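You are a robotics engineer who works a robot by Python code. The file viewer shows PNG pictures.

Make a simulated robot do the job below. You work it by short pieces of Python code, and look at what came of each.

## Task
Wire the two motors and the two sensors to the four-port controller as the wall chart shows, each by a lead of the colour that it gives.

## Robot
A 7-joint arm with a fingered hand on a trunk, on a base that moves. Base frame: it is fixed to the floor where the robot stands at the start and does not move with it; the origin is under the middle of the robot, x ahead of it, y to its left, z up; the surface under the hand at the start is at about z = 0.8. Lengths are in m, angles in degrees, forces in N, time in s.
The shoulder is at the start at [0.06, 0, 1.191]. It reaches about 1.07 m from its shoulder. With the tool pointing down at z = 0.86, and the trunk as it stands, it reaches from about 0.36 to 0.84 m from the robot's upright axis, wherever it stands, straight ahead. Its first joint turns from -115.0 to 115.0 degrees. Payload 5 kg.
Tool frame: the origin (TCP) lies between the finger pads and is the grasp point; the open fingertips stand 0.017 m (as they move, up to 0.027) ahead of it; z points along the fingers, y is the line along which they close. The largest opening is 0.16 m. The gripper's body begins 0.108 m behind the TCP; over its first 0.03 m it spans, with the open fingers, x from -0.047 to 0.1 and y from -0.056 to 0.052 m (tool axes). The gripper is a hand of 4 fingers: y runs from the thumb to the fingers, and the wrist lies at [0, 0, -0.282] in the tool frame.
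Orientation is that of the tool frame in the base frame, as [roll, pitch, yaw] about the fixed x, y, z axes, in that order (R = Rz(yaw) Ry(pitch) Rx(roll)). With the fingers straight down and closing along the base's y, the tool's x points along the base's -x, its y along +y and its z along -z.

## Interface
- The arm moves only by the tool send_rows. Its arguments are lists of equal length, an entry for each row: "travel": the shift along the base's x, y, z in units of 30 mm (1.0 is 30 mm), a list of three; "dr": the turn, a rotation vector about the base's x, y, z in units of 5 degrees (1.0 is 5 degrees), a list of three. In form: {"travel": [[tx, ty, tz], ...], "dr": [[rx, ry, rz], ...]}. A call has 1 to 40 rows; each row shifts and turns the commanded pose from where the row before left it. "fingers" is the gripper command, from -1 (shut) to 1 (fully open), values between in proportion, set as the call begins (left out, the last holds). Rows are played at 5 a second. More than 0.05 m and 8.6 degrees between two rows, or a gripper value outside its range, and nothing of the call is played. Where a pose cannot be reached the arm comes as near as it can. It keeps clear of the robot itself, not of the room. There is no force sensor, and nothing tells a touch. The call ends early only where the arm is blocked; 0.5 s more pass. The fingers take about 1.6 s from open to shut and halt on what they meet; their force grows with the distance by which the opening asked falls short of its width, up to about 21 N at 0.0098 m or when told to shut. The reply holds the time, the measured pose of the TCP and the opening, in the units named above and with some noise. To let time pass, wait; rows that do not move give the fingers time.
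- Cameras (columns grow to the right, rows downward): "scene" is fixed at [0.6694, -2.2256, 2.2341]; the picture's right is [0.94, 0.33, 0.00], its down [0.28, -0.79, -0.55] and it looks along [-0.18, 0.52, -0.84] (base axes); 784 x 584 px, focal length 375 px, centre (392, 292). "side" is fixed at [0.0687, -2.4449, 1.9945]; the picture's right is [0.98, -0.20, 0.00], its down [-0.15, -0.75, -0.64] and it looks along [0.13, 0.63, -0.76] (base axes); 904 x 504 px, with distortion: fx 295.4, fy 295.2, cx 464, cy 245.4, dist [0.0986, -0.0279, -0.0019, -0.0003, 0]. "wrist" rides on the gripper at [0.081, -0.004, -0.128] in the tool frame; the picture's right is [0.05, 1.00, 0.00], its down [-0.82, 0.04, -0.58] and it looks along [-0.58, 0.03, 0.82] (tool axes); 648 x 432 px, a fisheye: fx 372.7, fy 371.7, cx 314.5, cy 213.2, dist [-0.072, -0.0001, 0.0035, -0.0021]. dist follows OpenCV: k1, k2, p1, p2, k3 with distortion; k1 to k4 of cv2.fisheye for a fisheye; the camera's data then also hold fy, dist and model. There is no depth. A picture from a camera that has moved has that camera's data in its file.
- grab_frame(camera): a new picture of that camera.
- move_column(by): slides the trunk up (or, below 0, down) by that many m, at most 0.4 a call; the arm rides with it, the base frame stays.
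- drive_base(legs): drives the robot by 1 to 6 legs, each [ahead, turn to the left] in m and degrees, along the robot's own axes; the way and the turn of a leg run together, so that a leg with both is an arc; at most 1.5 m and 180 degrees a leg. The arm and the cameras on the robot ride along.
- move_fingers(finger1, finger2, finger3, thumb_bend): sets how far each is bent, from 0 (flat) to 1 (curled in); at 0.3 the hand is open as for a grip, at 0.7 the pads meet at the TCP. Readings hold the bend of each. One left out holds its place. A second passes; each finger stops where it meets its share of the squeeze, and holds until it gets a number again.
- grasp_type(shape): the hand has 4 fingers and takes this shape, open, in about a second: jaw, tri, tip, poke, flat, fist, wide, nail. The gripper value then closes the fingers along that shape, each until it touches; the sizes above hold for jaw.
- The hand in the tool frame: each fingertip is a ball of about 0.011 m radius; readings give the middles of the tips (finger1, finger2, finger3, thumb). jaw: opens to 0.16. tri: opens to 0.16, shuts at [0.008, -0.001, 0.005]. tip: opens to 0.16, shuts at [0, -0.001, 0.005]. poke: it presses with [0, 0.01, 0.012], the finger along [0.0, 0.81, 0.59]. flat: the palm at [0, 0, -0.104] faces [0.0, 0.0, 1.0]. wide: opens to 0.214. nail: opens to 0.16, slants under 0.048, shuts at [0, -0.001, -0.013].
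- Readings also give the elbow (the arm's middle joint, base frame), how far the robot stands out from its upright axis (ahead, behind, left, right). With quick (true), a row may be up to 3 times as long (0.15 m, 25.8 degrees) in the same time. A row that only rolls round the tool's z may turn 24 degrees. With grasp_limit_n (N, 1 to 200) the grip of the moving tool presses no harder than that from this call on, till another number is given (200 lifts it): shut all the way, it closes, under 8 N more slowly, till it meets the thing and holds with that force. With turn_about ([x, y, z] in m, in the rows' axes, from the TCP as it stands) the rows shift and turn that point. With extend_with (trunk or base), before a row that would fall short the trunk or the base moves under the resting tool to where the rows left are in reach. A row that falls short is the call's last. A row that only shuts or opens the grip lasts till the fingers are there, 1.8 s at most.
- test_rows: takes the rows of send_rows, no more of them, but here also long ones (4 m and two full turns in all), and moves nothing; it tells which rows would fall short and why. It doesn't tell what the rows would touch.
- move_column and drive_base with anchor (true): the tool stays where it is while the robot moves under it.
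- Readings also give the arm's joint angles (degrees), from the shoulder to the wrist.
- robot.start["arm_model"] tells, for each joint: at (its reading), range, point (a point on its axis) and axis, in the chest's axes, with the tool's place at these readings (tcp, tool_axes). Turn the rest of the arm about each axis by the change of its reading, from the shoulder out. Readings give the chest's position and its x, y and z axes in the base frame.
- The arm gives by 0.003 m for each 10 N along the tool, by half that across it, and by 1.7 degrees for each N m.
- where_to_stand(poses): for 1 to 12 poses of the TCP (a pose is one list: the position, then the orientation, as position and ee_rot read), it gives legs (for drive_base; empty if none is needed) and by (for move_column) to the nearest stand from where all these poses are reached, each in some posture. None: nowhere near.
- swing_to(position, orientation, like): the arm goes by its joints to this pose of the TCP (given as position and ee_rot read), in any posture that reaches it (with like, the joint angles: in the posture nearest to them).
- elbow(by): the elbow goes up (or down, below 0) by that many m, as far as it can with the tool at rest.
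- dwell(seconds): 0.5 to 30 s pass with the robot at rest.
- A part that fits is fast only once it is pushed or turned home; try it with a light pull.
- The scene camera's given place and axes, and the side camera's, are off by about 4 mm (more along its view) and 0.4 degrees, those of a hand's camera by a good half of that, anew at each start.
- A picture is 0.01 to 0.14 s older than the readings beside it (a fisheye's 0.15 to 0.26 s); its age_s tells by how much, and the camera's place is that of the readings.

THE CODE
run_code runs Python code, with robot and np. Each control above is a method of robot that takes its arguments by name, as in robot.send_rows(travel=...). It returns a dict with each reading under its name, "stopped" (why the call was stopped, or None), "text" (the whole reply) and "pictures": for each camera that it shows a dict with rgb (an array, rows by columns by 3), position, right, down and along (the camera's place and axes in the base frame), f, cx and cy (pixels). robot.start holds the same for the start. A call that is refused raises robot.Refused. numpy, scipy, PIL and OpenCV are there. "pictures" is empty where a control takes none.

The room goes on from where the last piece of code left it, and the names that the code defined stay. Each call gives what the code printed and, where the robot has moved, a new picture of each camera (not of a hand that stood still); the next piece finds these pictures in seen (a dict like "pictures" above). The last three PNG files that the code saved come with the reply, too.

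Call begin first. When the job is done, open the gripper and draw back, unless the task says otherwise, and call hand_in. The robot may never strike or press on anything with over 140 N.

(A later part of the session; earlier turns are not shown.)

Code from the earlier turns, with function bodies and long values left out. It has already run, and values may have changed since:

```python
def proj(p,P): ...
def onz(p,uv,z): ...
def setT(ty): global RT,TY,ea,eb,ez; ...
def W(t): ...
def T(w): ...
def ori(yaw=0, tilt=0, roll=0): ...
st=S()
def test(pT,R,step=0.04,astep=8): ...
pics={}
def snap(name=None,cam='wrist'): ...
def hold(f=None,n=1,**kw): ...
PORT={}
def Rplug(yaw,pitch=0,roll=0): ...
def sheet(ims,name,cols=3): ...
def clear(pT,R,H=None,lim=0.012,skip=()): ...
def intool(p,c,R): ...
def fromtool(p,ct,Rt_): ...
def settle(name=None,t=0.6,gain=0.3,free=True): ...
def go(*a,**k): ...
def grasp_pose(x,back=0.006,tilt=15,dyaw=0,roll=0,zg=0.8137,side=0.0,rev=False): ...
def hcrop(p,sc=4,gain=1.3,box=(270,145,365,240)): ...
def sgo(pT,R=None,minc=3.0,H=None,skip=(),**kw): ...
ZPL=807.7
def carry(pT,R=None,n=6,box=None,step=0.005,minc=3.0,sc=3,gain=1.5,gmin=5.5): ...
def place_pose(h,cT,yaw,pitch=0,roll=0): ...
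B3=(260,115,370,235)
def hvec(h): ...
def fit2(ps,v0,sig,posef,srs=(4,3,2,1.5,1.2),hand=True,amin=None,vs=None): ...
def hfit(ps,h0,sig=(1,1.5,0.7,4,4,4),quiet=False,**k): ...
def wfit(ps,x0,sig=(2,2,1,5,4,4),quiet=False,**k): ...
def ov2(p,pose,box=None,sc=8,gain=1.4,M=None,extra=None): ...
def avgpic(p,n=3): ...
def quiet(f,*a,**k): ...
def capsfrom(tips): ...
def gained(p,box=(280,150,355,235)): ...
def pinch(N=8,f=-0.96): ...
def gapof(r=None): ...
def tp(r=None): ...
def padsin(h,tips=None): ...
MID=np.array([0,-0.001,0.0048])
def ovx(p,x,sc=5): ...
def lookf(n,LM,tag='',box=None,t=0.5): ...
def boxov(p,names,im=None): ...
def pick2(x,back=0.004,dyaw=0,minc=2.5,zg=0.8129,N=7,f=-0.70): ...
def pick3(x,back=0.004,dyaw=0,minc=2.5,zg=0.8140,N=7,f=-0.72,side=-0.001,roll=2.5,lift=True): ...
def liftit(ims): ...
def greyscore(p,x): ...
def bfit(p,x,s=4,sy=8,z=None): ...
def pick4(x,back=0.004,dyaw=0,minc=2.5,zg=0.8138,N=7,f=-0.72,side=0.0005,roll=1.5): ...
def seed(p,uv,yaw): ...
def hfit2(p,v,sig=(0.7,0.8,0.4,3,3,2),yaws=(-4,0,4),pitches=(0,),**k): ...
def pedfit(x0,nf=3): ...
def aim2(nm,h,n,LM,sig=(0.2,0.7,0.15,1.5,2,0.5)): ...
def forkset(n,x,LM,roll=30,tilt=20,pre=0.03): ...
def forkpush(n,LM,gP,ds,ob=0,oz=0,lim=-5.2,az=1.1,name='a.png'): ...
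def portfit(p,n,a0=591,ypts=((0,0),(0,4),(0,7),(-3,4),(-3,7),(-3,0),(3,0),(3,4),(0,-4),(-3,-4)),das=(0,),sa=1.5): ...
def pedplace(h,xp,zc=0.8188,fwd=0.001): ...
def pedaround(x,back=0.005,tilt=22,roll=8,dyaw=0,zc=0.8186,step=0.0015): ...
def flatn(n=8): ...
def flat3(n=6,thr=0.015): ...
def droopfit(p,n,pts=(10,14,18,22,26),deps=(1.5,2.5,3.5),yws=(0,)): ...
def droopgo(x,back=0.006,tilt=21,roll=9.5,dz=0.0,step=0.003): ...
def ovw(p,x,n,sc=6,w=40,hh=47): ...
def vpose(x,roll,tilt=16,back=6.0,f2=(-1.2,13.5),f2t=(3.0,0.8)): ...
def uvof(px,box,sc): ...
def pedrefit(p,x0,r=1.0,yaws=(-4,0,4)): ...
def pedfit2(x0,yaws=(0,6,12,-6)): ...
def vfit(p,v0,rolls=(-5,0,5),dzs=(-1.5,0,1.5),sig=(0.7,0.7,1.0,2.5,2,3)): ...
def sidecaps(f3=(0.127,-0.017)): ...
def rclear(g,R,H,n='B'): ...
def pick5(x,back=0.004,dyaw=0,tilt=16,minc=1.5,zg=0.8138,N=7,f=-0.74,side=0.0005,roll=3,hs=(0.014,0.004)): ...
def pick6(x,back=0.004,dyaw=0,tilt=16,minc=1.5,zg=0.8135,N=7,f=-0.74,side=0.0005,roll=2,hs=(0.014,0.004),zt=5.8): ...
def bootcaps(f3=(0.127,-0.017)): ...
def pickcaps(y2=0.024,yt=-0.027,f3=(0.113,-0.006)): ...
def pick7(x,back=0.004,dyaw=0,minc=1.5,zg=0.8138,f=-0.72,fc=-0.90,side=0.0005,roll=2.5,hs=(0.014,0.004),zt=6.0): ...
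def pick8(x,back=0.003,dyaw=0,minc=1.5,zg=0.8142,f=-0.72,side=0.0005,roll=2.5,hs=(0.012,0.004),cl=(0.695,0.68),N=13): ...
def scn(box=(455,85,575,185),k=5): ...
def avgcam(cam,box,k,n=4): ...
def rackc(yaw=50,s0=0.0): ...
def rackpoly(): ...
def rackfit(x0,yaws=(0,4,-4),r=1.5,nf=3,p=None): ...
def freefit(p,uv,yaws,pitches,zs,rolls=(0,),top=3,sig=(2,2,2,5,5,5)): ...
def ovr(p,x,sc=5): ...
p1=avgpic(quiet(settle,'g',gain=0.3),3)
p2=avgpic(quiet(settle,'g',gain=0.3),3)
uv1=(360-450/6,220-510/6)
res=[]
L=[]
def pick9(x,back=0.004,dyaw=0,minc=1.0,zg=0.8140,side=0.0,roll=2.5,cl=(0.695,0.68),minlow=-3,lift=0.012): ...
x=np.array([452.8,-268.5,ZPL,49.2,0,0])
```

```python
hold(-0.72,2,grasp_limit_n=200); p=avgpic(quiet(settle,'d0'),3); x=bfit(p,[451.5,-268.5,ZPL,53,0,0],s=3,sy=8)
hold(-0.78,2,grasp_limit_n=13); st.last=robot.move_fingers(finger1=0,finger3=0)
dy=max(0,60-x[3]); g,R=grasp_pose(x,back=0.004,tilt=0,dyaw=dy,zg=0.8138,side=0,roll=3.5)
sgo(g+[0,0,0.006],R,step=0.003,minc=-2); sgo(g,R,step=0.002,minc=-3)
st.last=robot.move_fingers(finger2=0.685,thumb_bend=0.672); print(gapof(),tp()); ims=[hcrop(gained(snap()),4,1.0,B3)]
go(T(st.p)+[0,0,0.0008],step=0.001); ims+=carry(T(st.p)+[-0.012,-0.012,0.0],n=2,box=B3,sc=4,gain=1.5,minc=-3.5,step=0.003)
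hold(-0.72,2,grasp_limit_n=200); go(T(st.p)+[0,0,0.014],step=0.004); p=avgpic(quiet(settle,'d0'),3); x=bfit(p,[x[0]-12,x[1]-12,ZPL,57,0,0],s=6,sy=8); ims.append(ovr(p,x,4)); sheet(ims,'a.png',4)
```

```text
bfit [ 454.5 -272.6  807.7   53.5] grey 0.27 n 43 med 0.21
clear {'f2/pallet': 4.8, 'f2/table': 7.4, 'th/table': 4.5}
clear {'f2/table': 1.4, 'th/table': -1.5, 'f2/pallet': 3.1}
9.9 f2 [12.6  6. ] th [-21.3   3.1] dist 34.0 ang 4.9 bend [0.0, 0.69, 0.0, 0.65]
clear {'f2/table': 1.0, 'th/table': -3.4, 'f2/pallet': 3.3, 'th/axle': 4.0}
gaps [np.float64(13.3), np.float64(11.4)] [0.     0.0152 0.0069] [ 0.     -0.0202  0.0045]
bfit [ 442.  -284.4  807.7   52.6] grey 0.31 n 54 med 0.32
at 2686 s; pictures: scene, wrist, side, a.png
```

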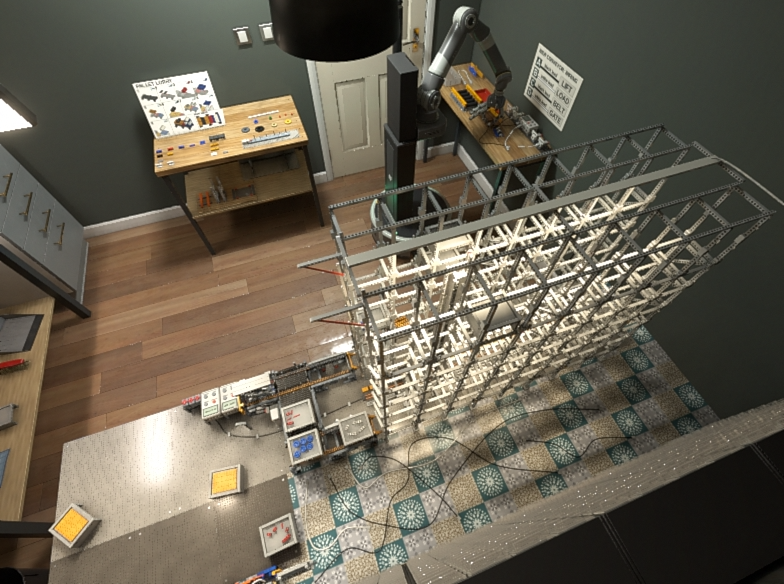

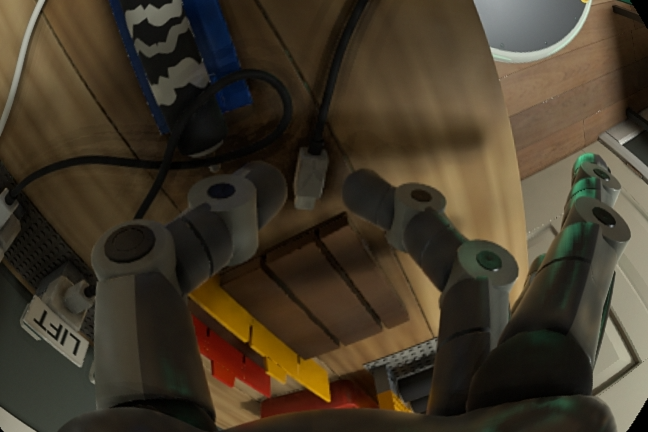

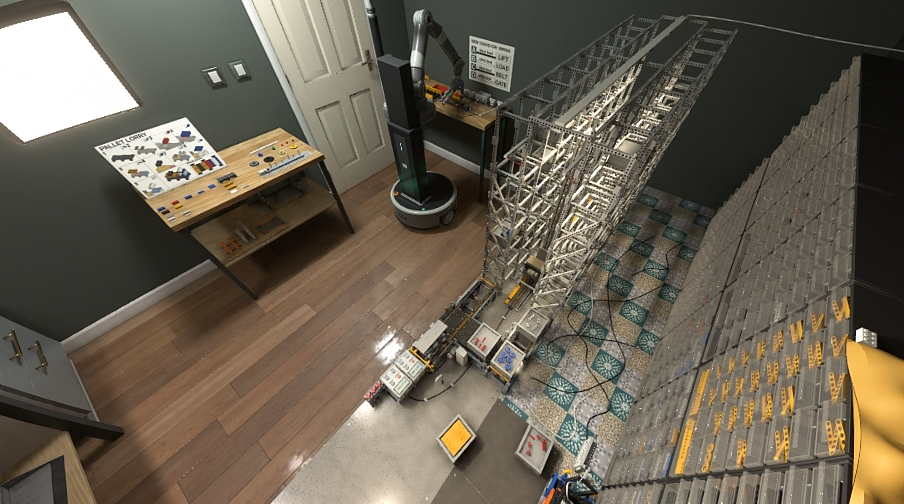

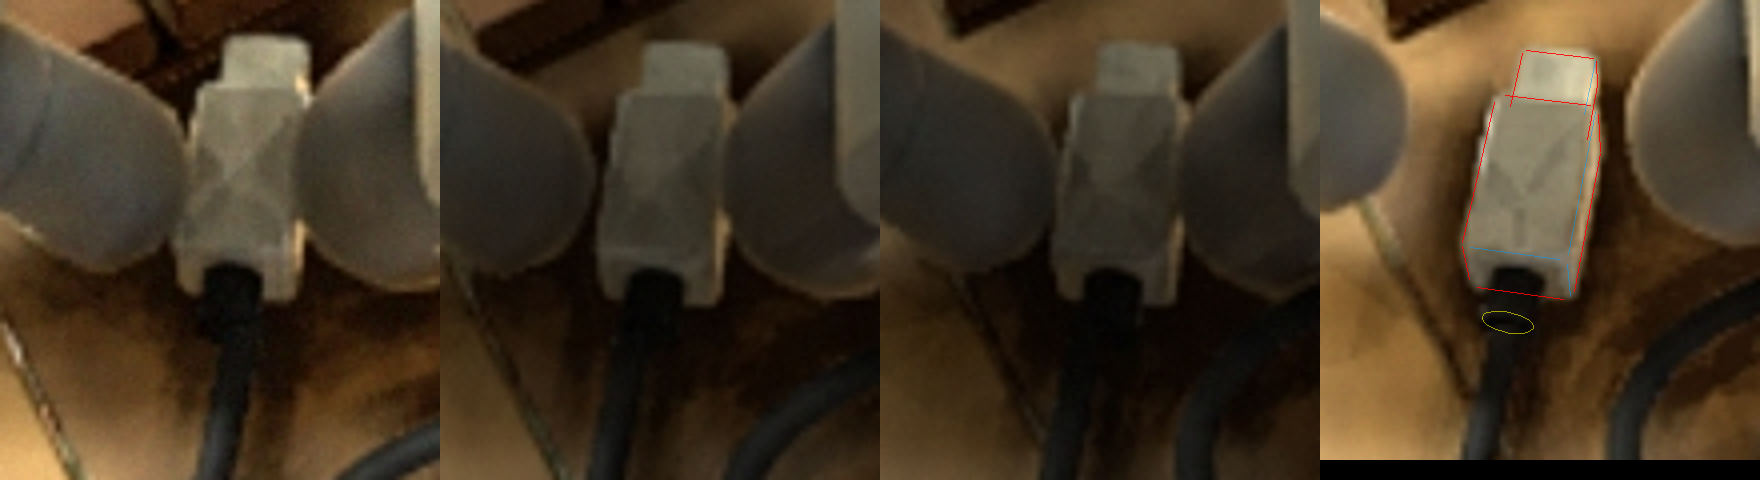

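```python
for dy in (0,4,8):
    g,R=grasp_pose(x,back=0.003,tilt=0,dyaw=dy,zg=0.8138,side=0.0005,roll=2.5); print(dy,{k:v for k,v in clear(g,R,pickcaps(0.021,-0.023),lim=0.008).items() if 'table' not in k})
h=pick6(x,back=0.003,dyaw=4,tilt=0,roll=2.5,zg=0.8138,zt=6.0,f=-0.76,N=6,minc=0.5)
```

```text
0 {'th/roller': 4.0, 'th/axle': 0.3}
4 {'th/roller': 6.3, 'th/axle': 0.7}
8 {'th/axle': 1.6}
clear {'th/axle': 8.0}
bfit [ 441.4 -284.5  807.7   52.5] grey 0.28 n 50 med 0.27
clear {'th/axle': 4.1, 'f2/table': 4.6, 'th/table': 3.3, 'th/roller': 7.7}
bfit [ 442.  -284.7  807.7   52.4] grey 0.30 n 46 med 0.26
clear {'f2/table': 0.3, 'th/table': -0.9, 'th/roller': 5.9, 'th/axle': 1.3}
bfit [ 442.4 -284.4  807.7   52.7] grey 0.34 n 46 med 0.21
before [-3.5  0.2 12.8 -0.1 -3.8 -2.5] [-5.2 19.7  7.6] [ -1.6 -22.6   8.3] dev [ 1.  -0.3  2. ]
bfit [ 442.2 -284.7  807.7   52.2] grey 0.33 n 49 med 0.34
before [-3.6 -0.1 12.9 -0.  -4.2 -2.2] [-5.5 20.   7.5] [ -1.6 -22.3   8.5] dev [ 0.5 -0.5  3.2]
gap 8.6
clear {'f2/table': 3.1, 'th/table': 1.3, 'th/roller': 6.9, 'th/axle': 2.9}
gaps [np.float64(9.4)] [-0.0003  0.0123  0.0058] [ 0.     -0.0211  0.0041]
h [-3.6 -3.4 12.7  3.3 -4.7  0.4] n 45 med 0.19 pads [-4.2 15.4  7. ] [ -1.7 -17.9   8.9]
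at 2703 s; pictures: scene, wrist, side, a.png
```

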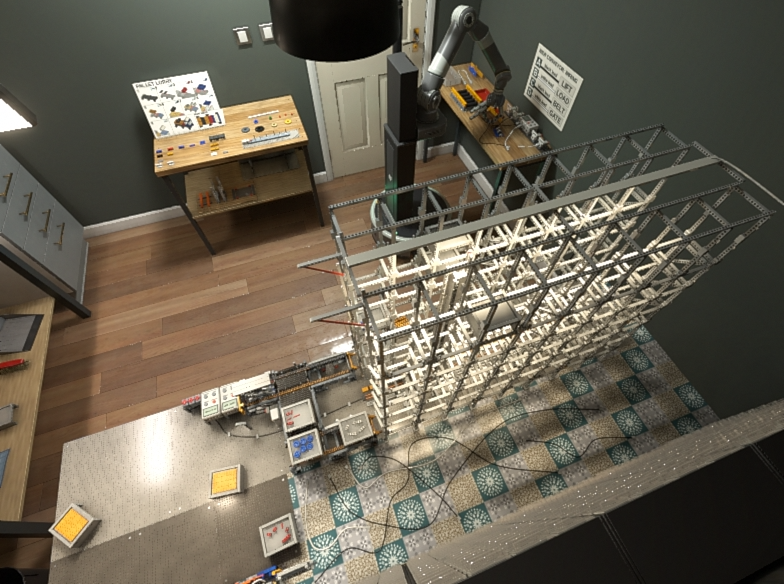

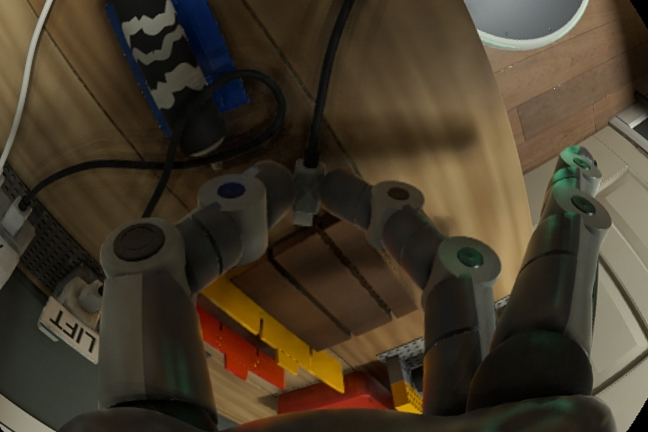

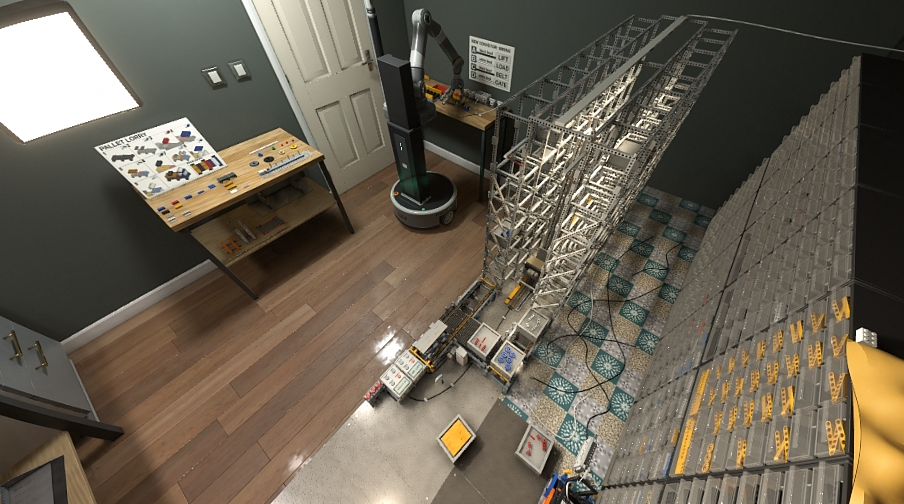

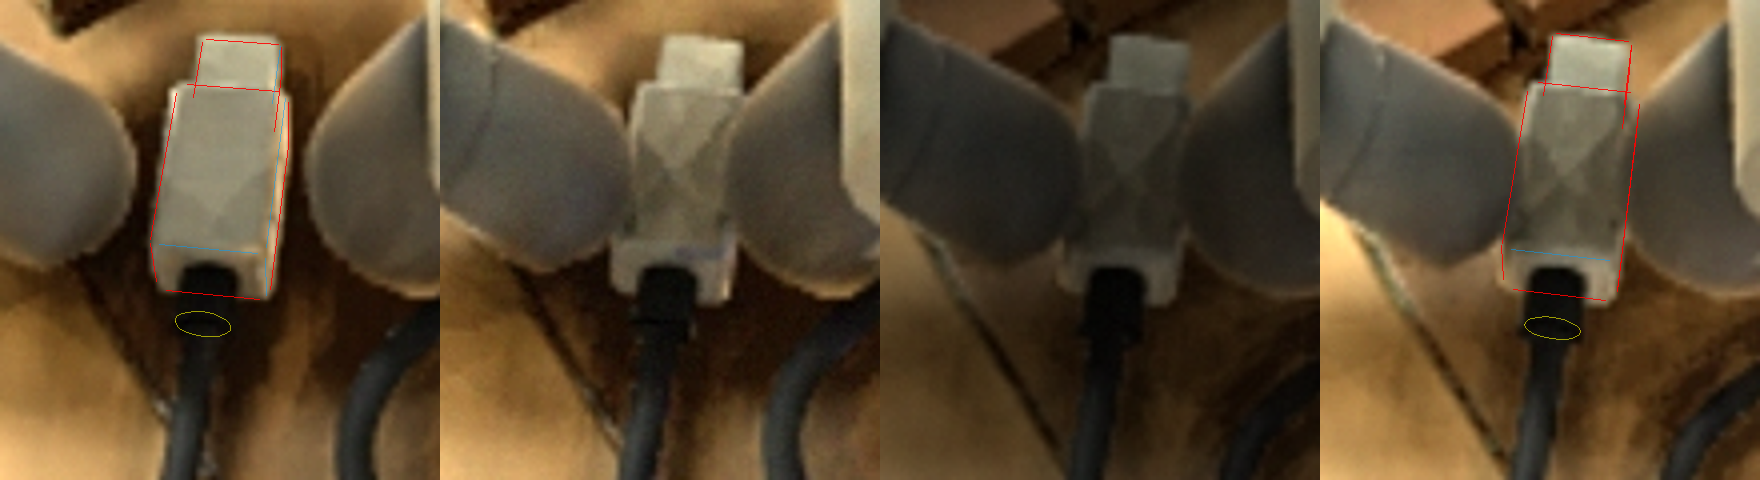

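```python
def rackplace(h,yaw=52,s0=0.003,over=0.012):
    g,R=place_pose(h,rackc(yaw,s0),yaw); u=np.array([np.cos(np.radians(yaw)),np.sin(np.radians(yaw)),0])
    ims=carry(g+u*over+[0,0,0.006],R,n=1,box=B3,minc=0,step=0.006); assert carry.ok
    go(g+[0,0,0.003],R,step=0.003)
    p=avgpic(quiet(settle,'g3',gain=0),2); h=hfit([gained(p)],h,sig=(0.5,1.0,0.3,3,3,1.5),quiet=True); e=T(p['tcp']-st.p); g,R=place_pose(h,rackc(yaw,s0),yaw); g=g-np.clip(e,-0.001,0.001)*[1,1,0]
    go(g+[0,0,-0.0005],R,step=0.001); ims.append(hcrop(gained(snap()),3,1.0,B3))
    hold(-0.80,3,grasp_limit_n=200); print(gapof(),st.last['bend']); rackplace.ims=ims
    return rackfit(np.r_[rackc(yaw,s0)*1000,yaw,0,0])
x,hh=rackplace(h); sheet(rackplace.ims+[rackfit.im],'a.png',3)
```

```text
clear {'th/pallet': 7.5, 'f2/pallet': 7.6}
gaps [np.float64(9.4)] [-0.0003  0.0123  0.0058] [ 0.     -0.0211  0.0041]
14.6 [0.08, 0.68, 0.02, 0.65]
[ 445.5 -240.4  820.1   52.4    0.1   -0. ] n 34 med 0.16 h [-4.  -2.7 11.6  3.2 -4.   0.8] [-5.  19.6  6.1] [ -2.1 -22.2   7. ] dev [-0.  -0.3 -1. ]
at 2710 s; pictures: scene, wrist, side, a.png
```

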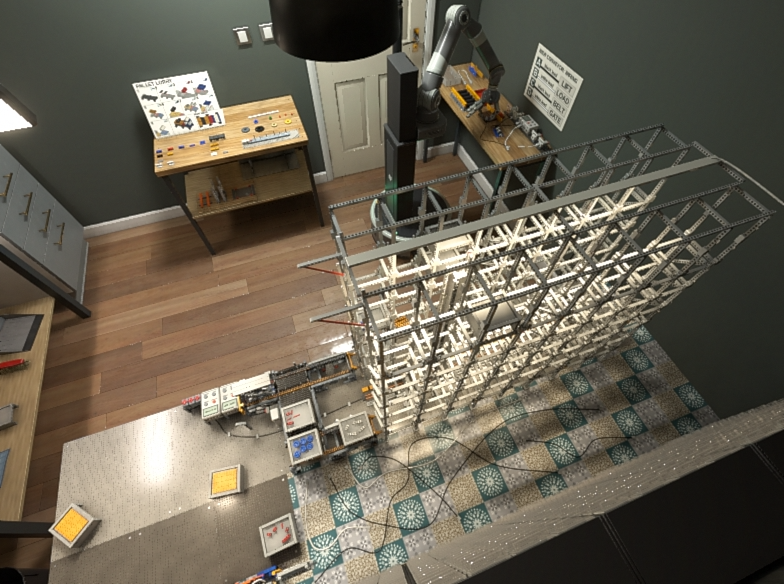

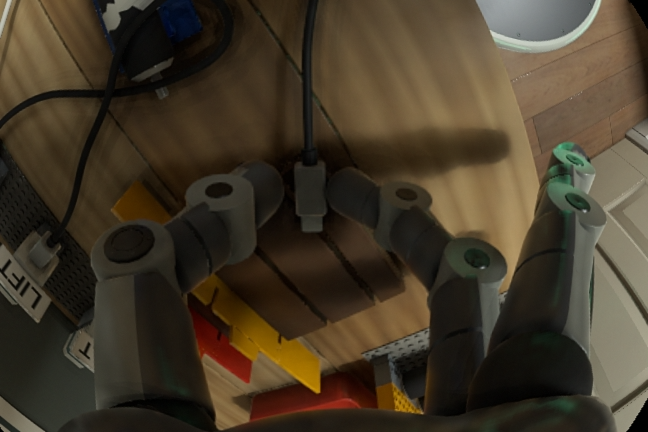

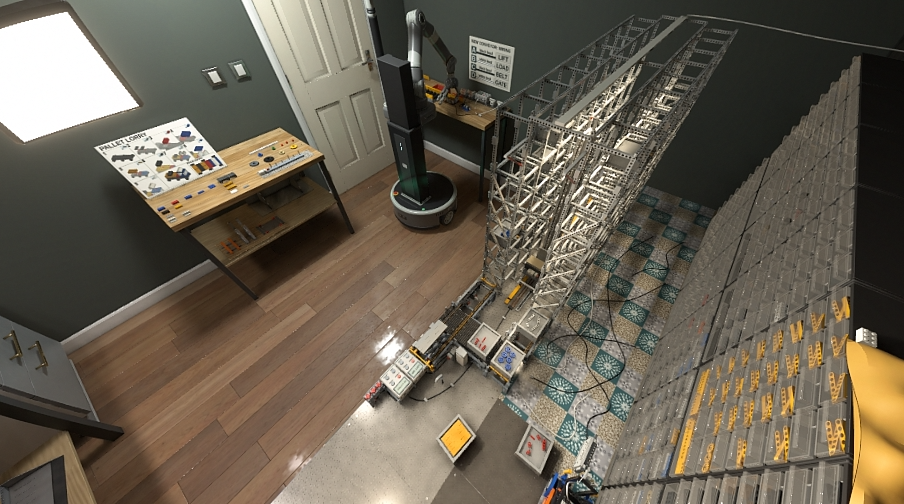

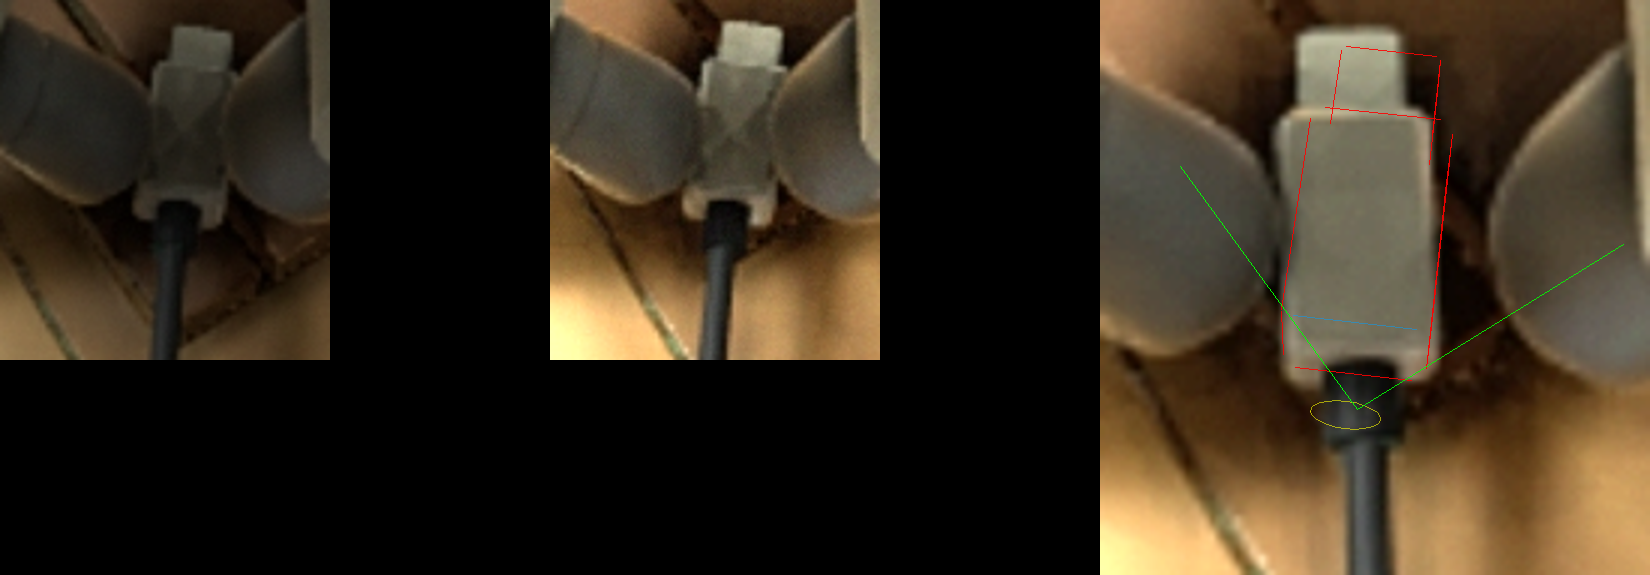

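```python
p=rackfit.p; x=freefit(p,(311,187),(55,60),(3,10),(821,823),top=3,sig=(1.5,1.5,1,4,4,3)); i0=ovr(p,x)
hold(-0.74,3); print(gapof(),tp()); p1=avgpic(quiet(settle,'g',gain=0),3); x1=freefit(p1,proj(p1,W(x[:3]/1000)),(x[3]-3,x[3]+3),(3,10),(821,823),top=3,sig=(1.5,1.5,1,4,4,3)); sheet([i0,ovr(p1,x1)],'a.png',2)
```

```text
s 189 n 61 [ 443.  -242.4  825.2   61.2    9.9    0.6]
  s 182 n 60 [ 443.5 -242.3  824.7   60.5   11.1   -4. ]
  s 182 n 61 [ 443.4 -242.4  825.    60.4   10.6   -3.9]
19.7 f2 [20.8  5.6] th [-22.9   4.7] dist 43.7 ang 1.2 bend [0.02, 0.65, 0.02, 0.65]
  s 200 n 63 [ 443.6 -243.   825.1   61.2   11.5    0.4]
  s 198 n 63 [ 443.5 -243.1  825.3   61.2   10.9    0.3]
  s 197 n 63 [ 443.5 -243.1  825.3   61.1   10.9    0.3]
at 2712 s; pictures: scene, wrist, side, a.png
```

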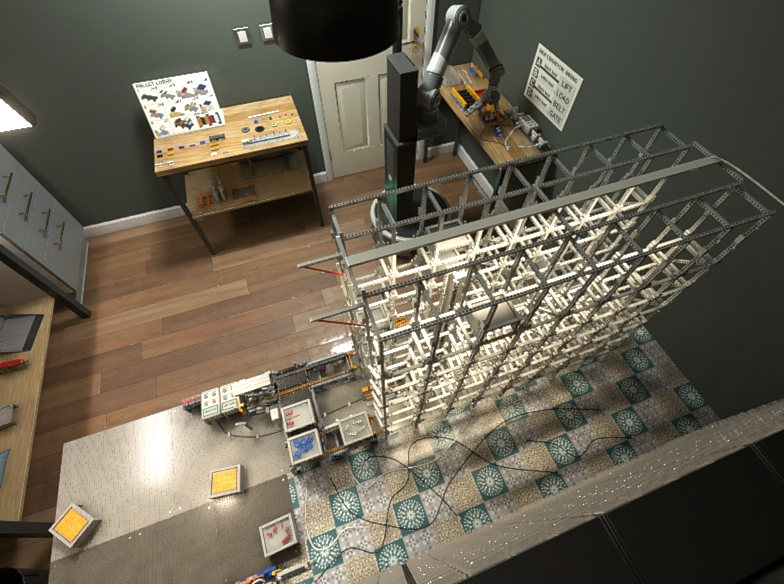

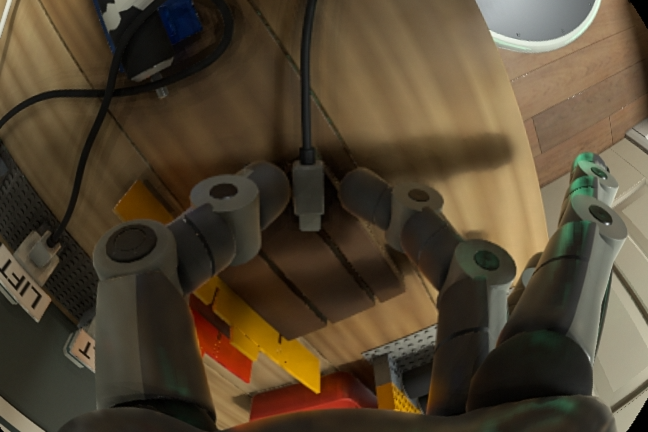

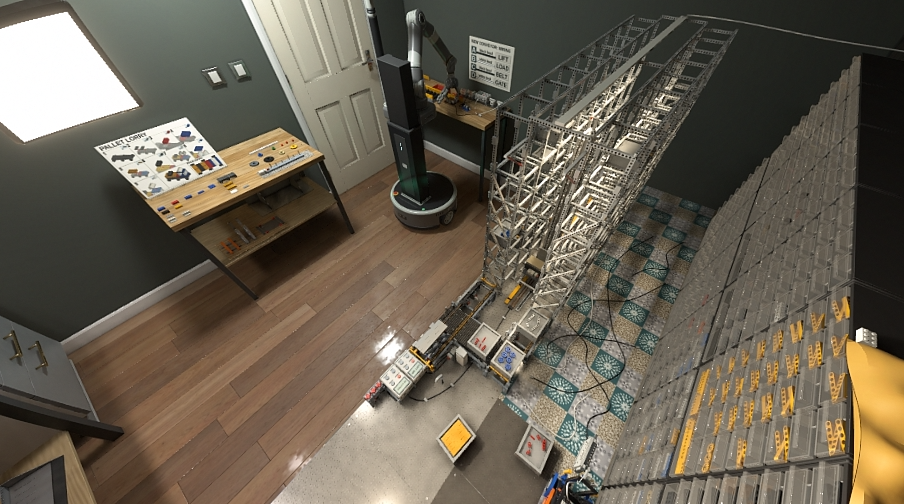

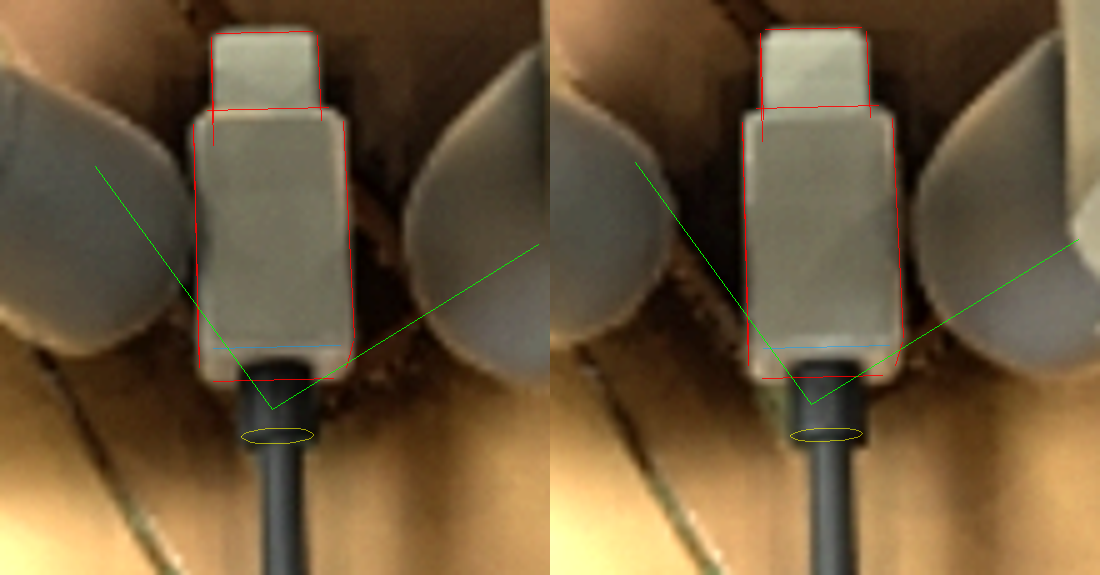

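```python
def onrack(p,x):
    # slide along the ray until the rear bottom edge rests on the rack
    z=0.8145+0.01085*np.sin(np.radians(max(x[4],0)))+0.00555*np.cos(np.radians(x[4])); c=T(onz(p,proj(p,W(np.array(x[:3])/1000)),z))*1000; return np.r_[c,x[3:]]
xr=onrack(p1,x1); print(np.round(xr,1))
def nestpose(x,xb,tilt=12,roll=12,up=0.0,side=0.0,dyaw=0):
    Rp=Rplug(x[3],x[4]); Rh=Rp@RT.T@ori(dyaw,tilt,roll); c=T(W(np.array(x[:3])/1000)+Rp@np.array([-0.01085-xb,side,up]))
    return c-T(Rh@MID),Rh
g,R=nestpose(xr,0.0085); tcl=np.array([[0.03,0.113,-0.006],[0,0.009,0.005],[-0.03,0.113,-0.006],[0,-0.012,0.003]]); print(np.round(g,4),clear(g,R,capsfrom(tcl),lim=0.006),test(g,R)[:40])
yv=T(st.R[:,1]); go(T(st.p)-0.001*yv+[0,0,0.003],step=0.0015)
g,R=nestpose(xr,0.013,up=0.009); sgo(g,R,step=0.003,astep=2.5,minc=0)
p2=avgpic(quiet(settle,'g',gain=0.3),3); x2=wfit([gained(p2)],xr,sig=(1.5,1.5,0.3,3,3,3),srs=(4,3,2,1.5,1.2)); xj=wfit([gained(p1),gained(p2)],xr,sig=(1.5,1.5,1.5,3,3,3),srs=(4,3,2,1.5,1.2)); sheet([ovr(p2,x2),ovr(p2,xj),ovr(p1,xj)],'a.png',3)
```

```text
[ 444.5 -241.6  822.1   61.2   11.5    0.4]
[ 0.4344 -0.2599  0.8228] {'th/table': 2.6, 'f2/pallet': 1.6, 'th/pallet': -0.2} every row is in reach
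fingertips at the 
clear {'th/pallet': 3.5, 'th/table': 6.8}
world abz,yaw,pitch,roll [ 444.75 -242.5   822.29   61.15   10.31   -5.6 ] sd [0.17 0.48 0.27 0.26 0.46 1.07] n 51 med 0.2
world abz,yaw,pitch,roll [ 444.5  -241.7   821.83   61.42   11.42    3.08] sd [0.08 0.15 0.16 0.23 0.55 0.66] n 85 med 0.21
at 2716 s; pictures: scene, wrist, side, a.png
```

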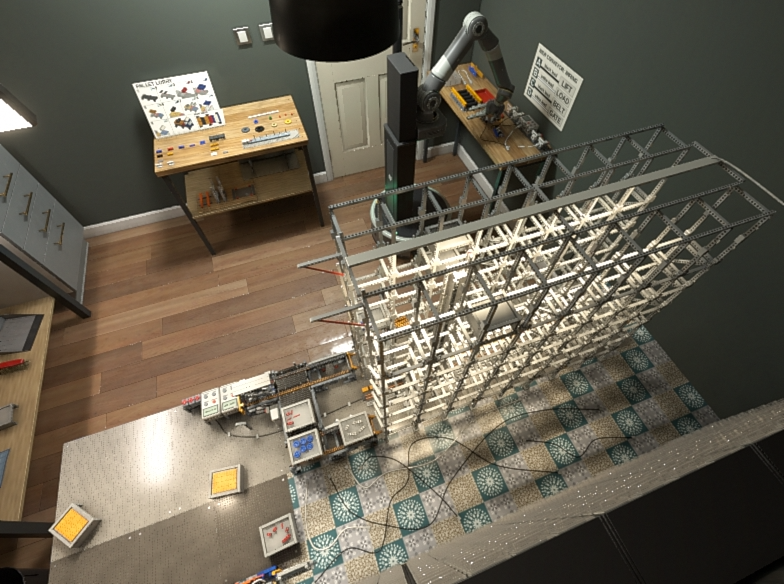

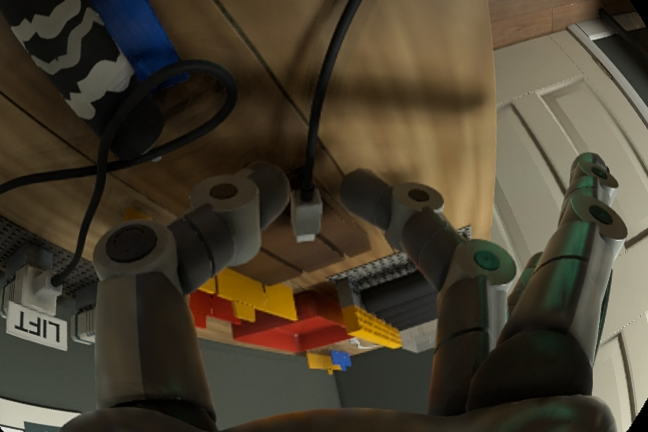

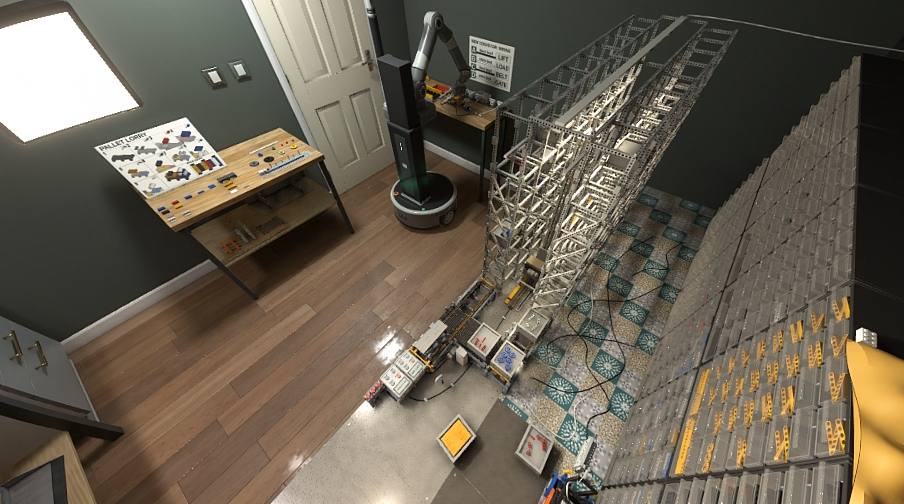

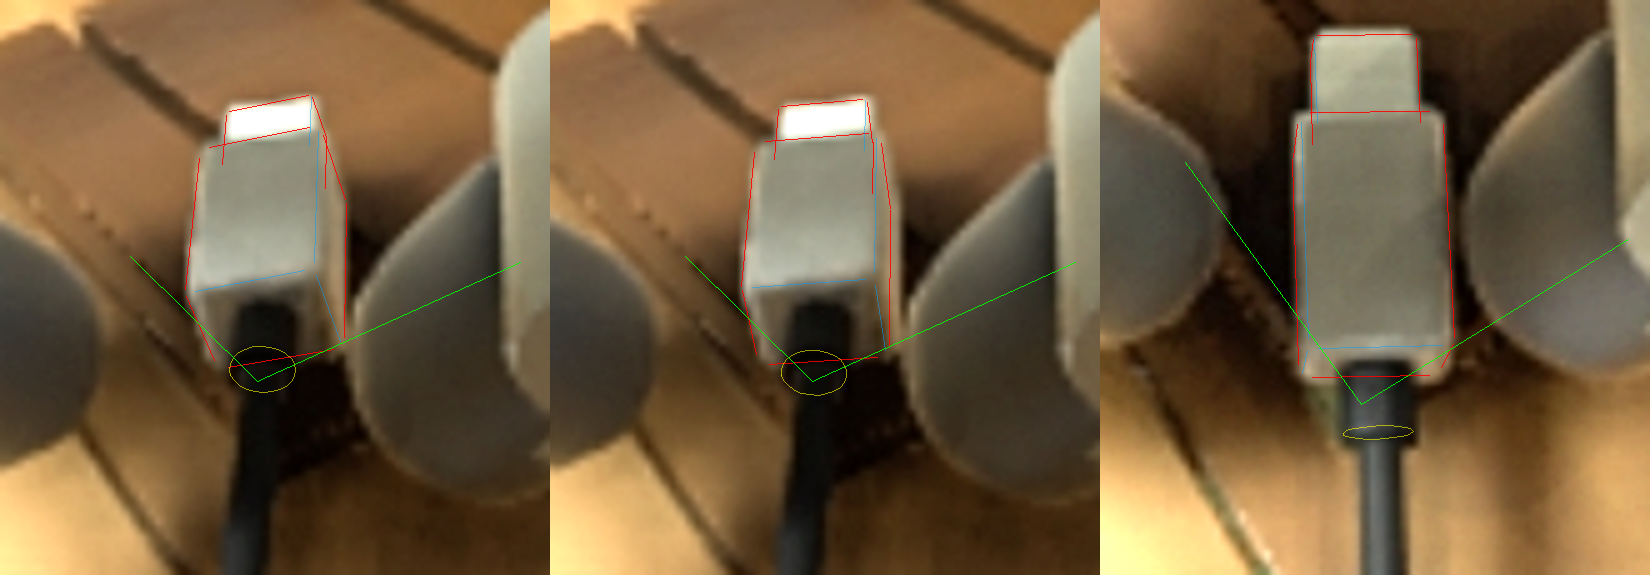

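```python
xr=np.array([444.6,-241.9,822.0,61.3,11.0,0]); hold(-0.84,2); print(tp())
def nestlook(xr,tag='n'):
    p=avgpic(quiet(settle,tag,gain=0),3); xx=wfit([gained(p)],xr,sig=(1.2,1.2,0.25,2,2,2),srs=(3,2,1.5,1.2),quiet=True); hh=intool(p,W(xx[:3]/1000),Rplug(*xx[3:]))
    mid=hh[1].T@(MID-hh[0])*1000; print(np.round(xx,1),'n',fit2.n,'mid in plug',np.round(mid,1),'pads',*padsin(hh),'dev',np.round(p['dev'],1)); nestlook.im=ovr(p,xx); return xx,hh,mid
g,R=nestpose(xr,0.012,up=0.004); sgo(g,R,step=0.002,minc=-1.5); xx,hh,mid=nestlook(xr); ims=[nestlook.im]
Rp=Rplug(*xr[3:]); go(T(st.p)+T(Rp@(np.array([-21.5,0,0.2])-mid))/1000,step=0.0015); xx,hh,mid=nestlook(xr); ims.append(nestlook.im); sheet(ims,'a.png',3)
```

```text
f2 [16.2  5.7] th [-18.2   4.1] dist 34.4 ang 2.7 bend [0.01, 0.67, 0.07, 0.67]
clear {'th/table': 3.7, 'th/pallet': 6.2}
[ 445.  -242.2  822.2   60.7   10.3   -2.9] n 49 mid in plug [-23.3   0.1   3.4] pads [-23.4  16.9   6.9] [-23.1 -16.7  -0.3] dev [-0.5 -0.7 -0.5]
[ 444.7 -242.1  822.2   61.1   10.2   -3.9] n 49 mid in plug [-21.    0.7   1. ] pads [-21.   17.5   4.8] [-20.9 -16.   -3. ] dev [-1.6  0.5  1.2]
at 2721 s; pictures: scene, wrist, side, a.png
```

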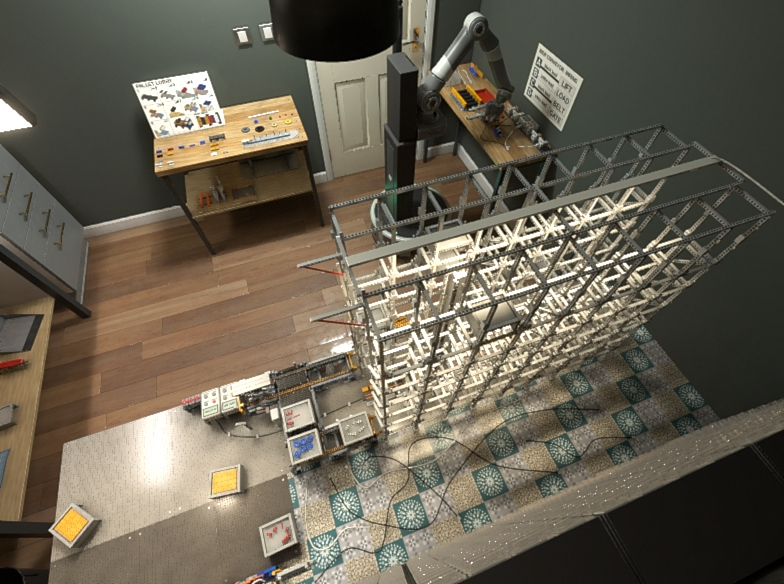

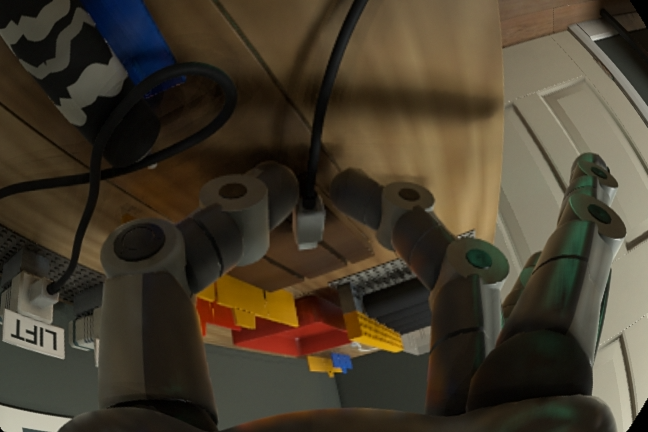

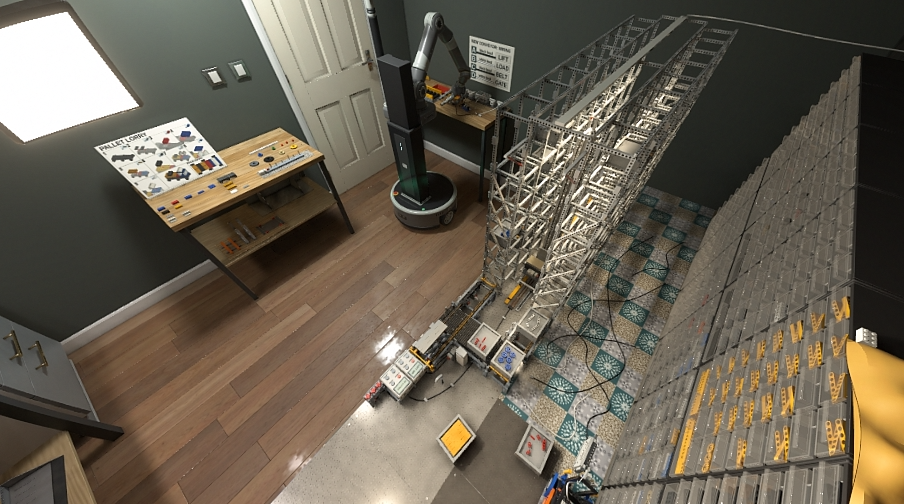

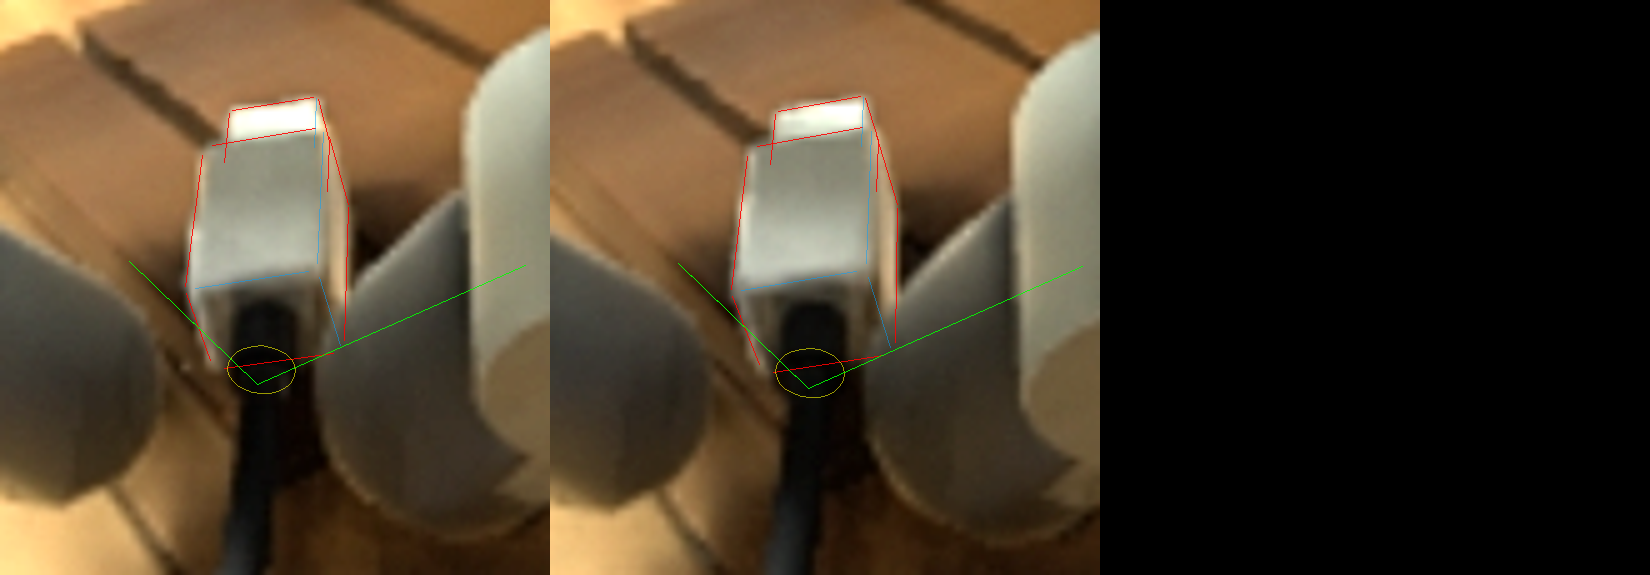

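```python
hold(-0.88,2); print(tp())
go(T(st.p)+T(Rp@(np.array([-19.5,0,0.2])-mid))/1000,step=0.001); xx,hh,mid=nestlook(xr); ims=[nestlook.im]
pinch(9); print(tp(),gapof())
p=avgpic(quiet(settle,'n',gain=0),3); h=hfit([gained(p)],hh,sig=(1.5,1.5,0.4,4,4,4),srs=(4,3,2,1.5,1.2)); print(*padsin(h)); BN=(255,150,365,265); ims.append(ov2(gained(p),fromtool(p,*h),box=BN,sc=5,gain=1.0)); sheet(ims,'a.png',3)
```

```text
f2 [16.   6.7] th [-18.4   4.3] dist 34.5 ang 4.0 bend [0.03, 0.67, 0.02, 0.68]
[ 444.3 -241.   822.3   61.3   10.3   -3.2] n 48 mid in plug [-20.4  -1.3   0.1] pads [-19.1  15.5   2.9] [-19.9 -16.5  -3.5] dev [-0.6 -0.2  0.9]
w 0.0067 bend [0.14, 0.7, 0.16, 0.68] tips [[0.0291, 0.1076, -0.0024], [0.0007, 0.0099, 0.0047], [-0.03, 0.1079, -0.0025], [-0.0007, -0.0141, 0.0022]] None
w 0.1096 bend [0.15, 0.7, 0.16, 0.68] tips [[0.0302, 0.1072, -0.0007], [0.0007, 0.0099, 0.0047], [-0.0296, 0.1066, -0.0002], [-0.0007, -0.0141, 0.0022]] None
f2 [9.9 4.7] th [-14.1   2.2] dist 24.1 ang 5.9 bend [0.15, 0.7, 0.16, 0.68] 0.0
hand xyz,pitch,yaw,roll [-20.47  -0.19   9.66 -14.46   2.6  -12.44] sd [0.32 0.06 0.39 0.45 0.33 1.09] n 36 med 0.15
[-21.3  10.9   1.9] [-21.6 -13.1  -0.5]
at 2732 s; pictures: scene, wrist, side, a.png
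```

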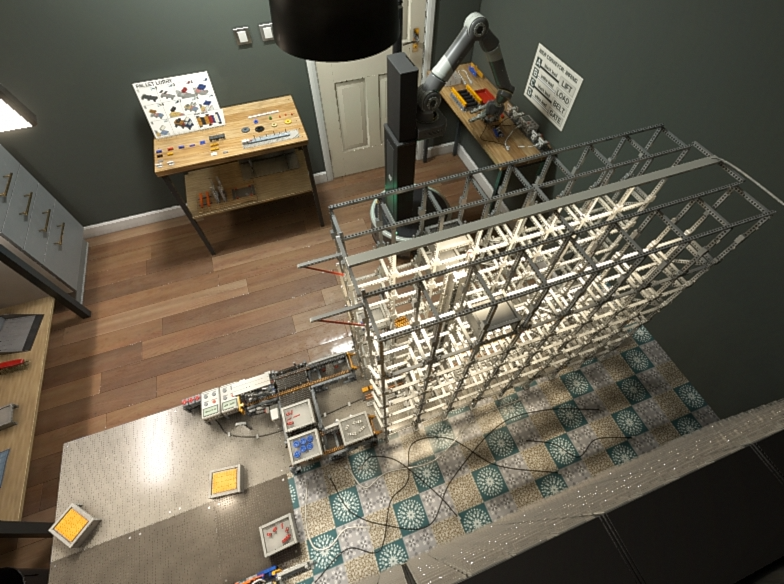

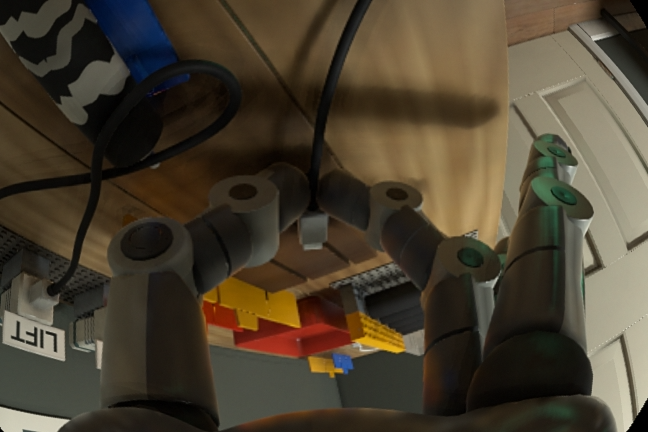

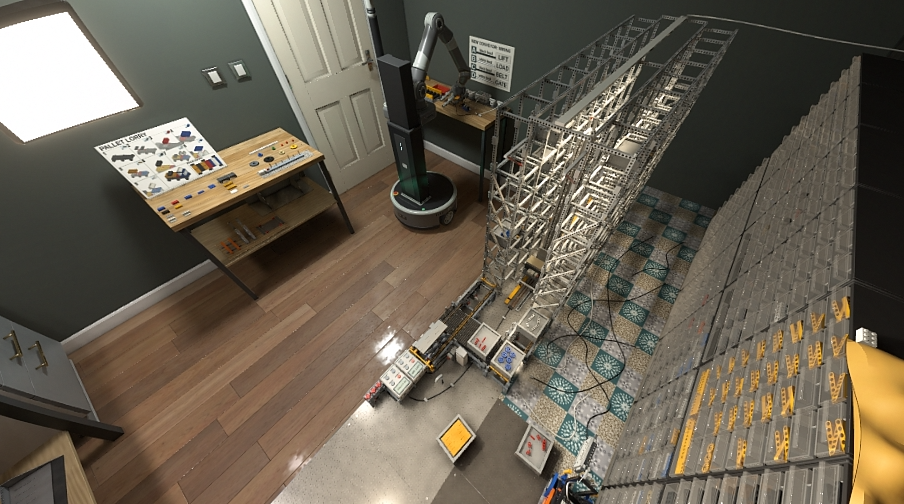

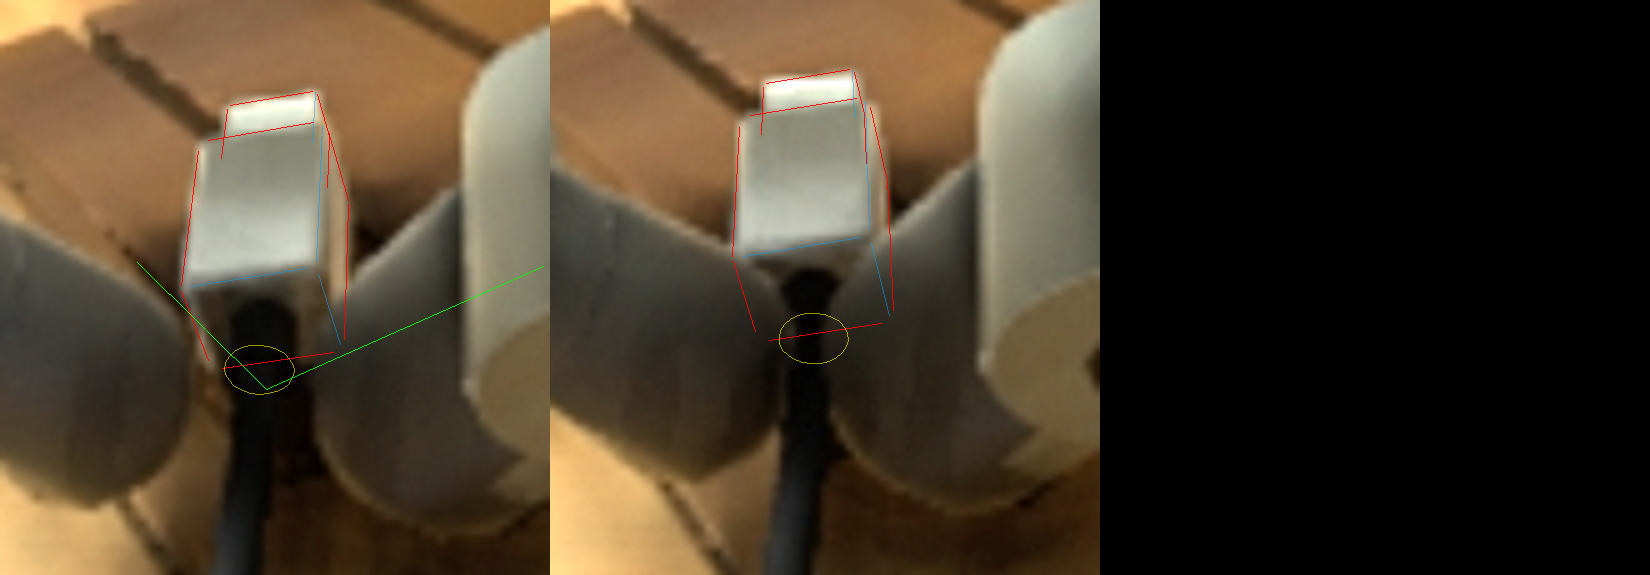

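```python
ims=[]
for dz in (0.003,0.005):
    go(T(st.p)+[0,0,dz],step=0.001); p=avgpic(quiet(settle,'n',gain=0),3); h=hfit([gained(p)],h,sig=(1.0,1.5,1.5,6,4,4),srs=(5,4,3,2,1.5,1.2)); print(*padsin(h),tp()); ims.append(ov2(gained(p),fromtool(p,*h),box=BN,sc=5,gain=1.0))
sheet(ims,'a.png',3)
```

```text
hand xyz,pitch,yaw,roll [-20.12  -0.35   9.66 -15.85   2.07 -10.91] sd [0.68 0.07 0.88 0.48 0.33 1.14] n 36 med 0.2
[-21.   11.    1.2] [-21.2 -13.1  -0.6] f2 [9.9 4.7] th [-14.1   2.2] dist 24.1 ang 5.9 bend [0.15, 0.7, 0.16, 0.68]
hand xyz,pitch,yaw,roll [-19.93  -0.35   9.36 -16.03   2.01 -10.53] sd [0.68 0.07 0.88 0.48 0.35 1.15] n 37 med 0.23
[-20.7  11.    0.8] [-20.9 -13.1  -0.8] f2 [9.9 4.7] th [-14.1   2.2] dist 24.1 ang 5.9 bend [0.15, 0.7, 0.16, 0.68]
at 2736 s; pictures: scene, wrist, side, a.png
```

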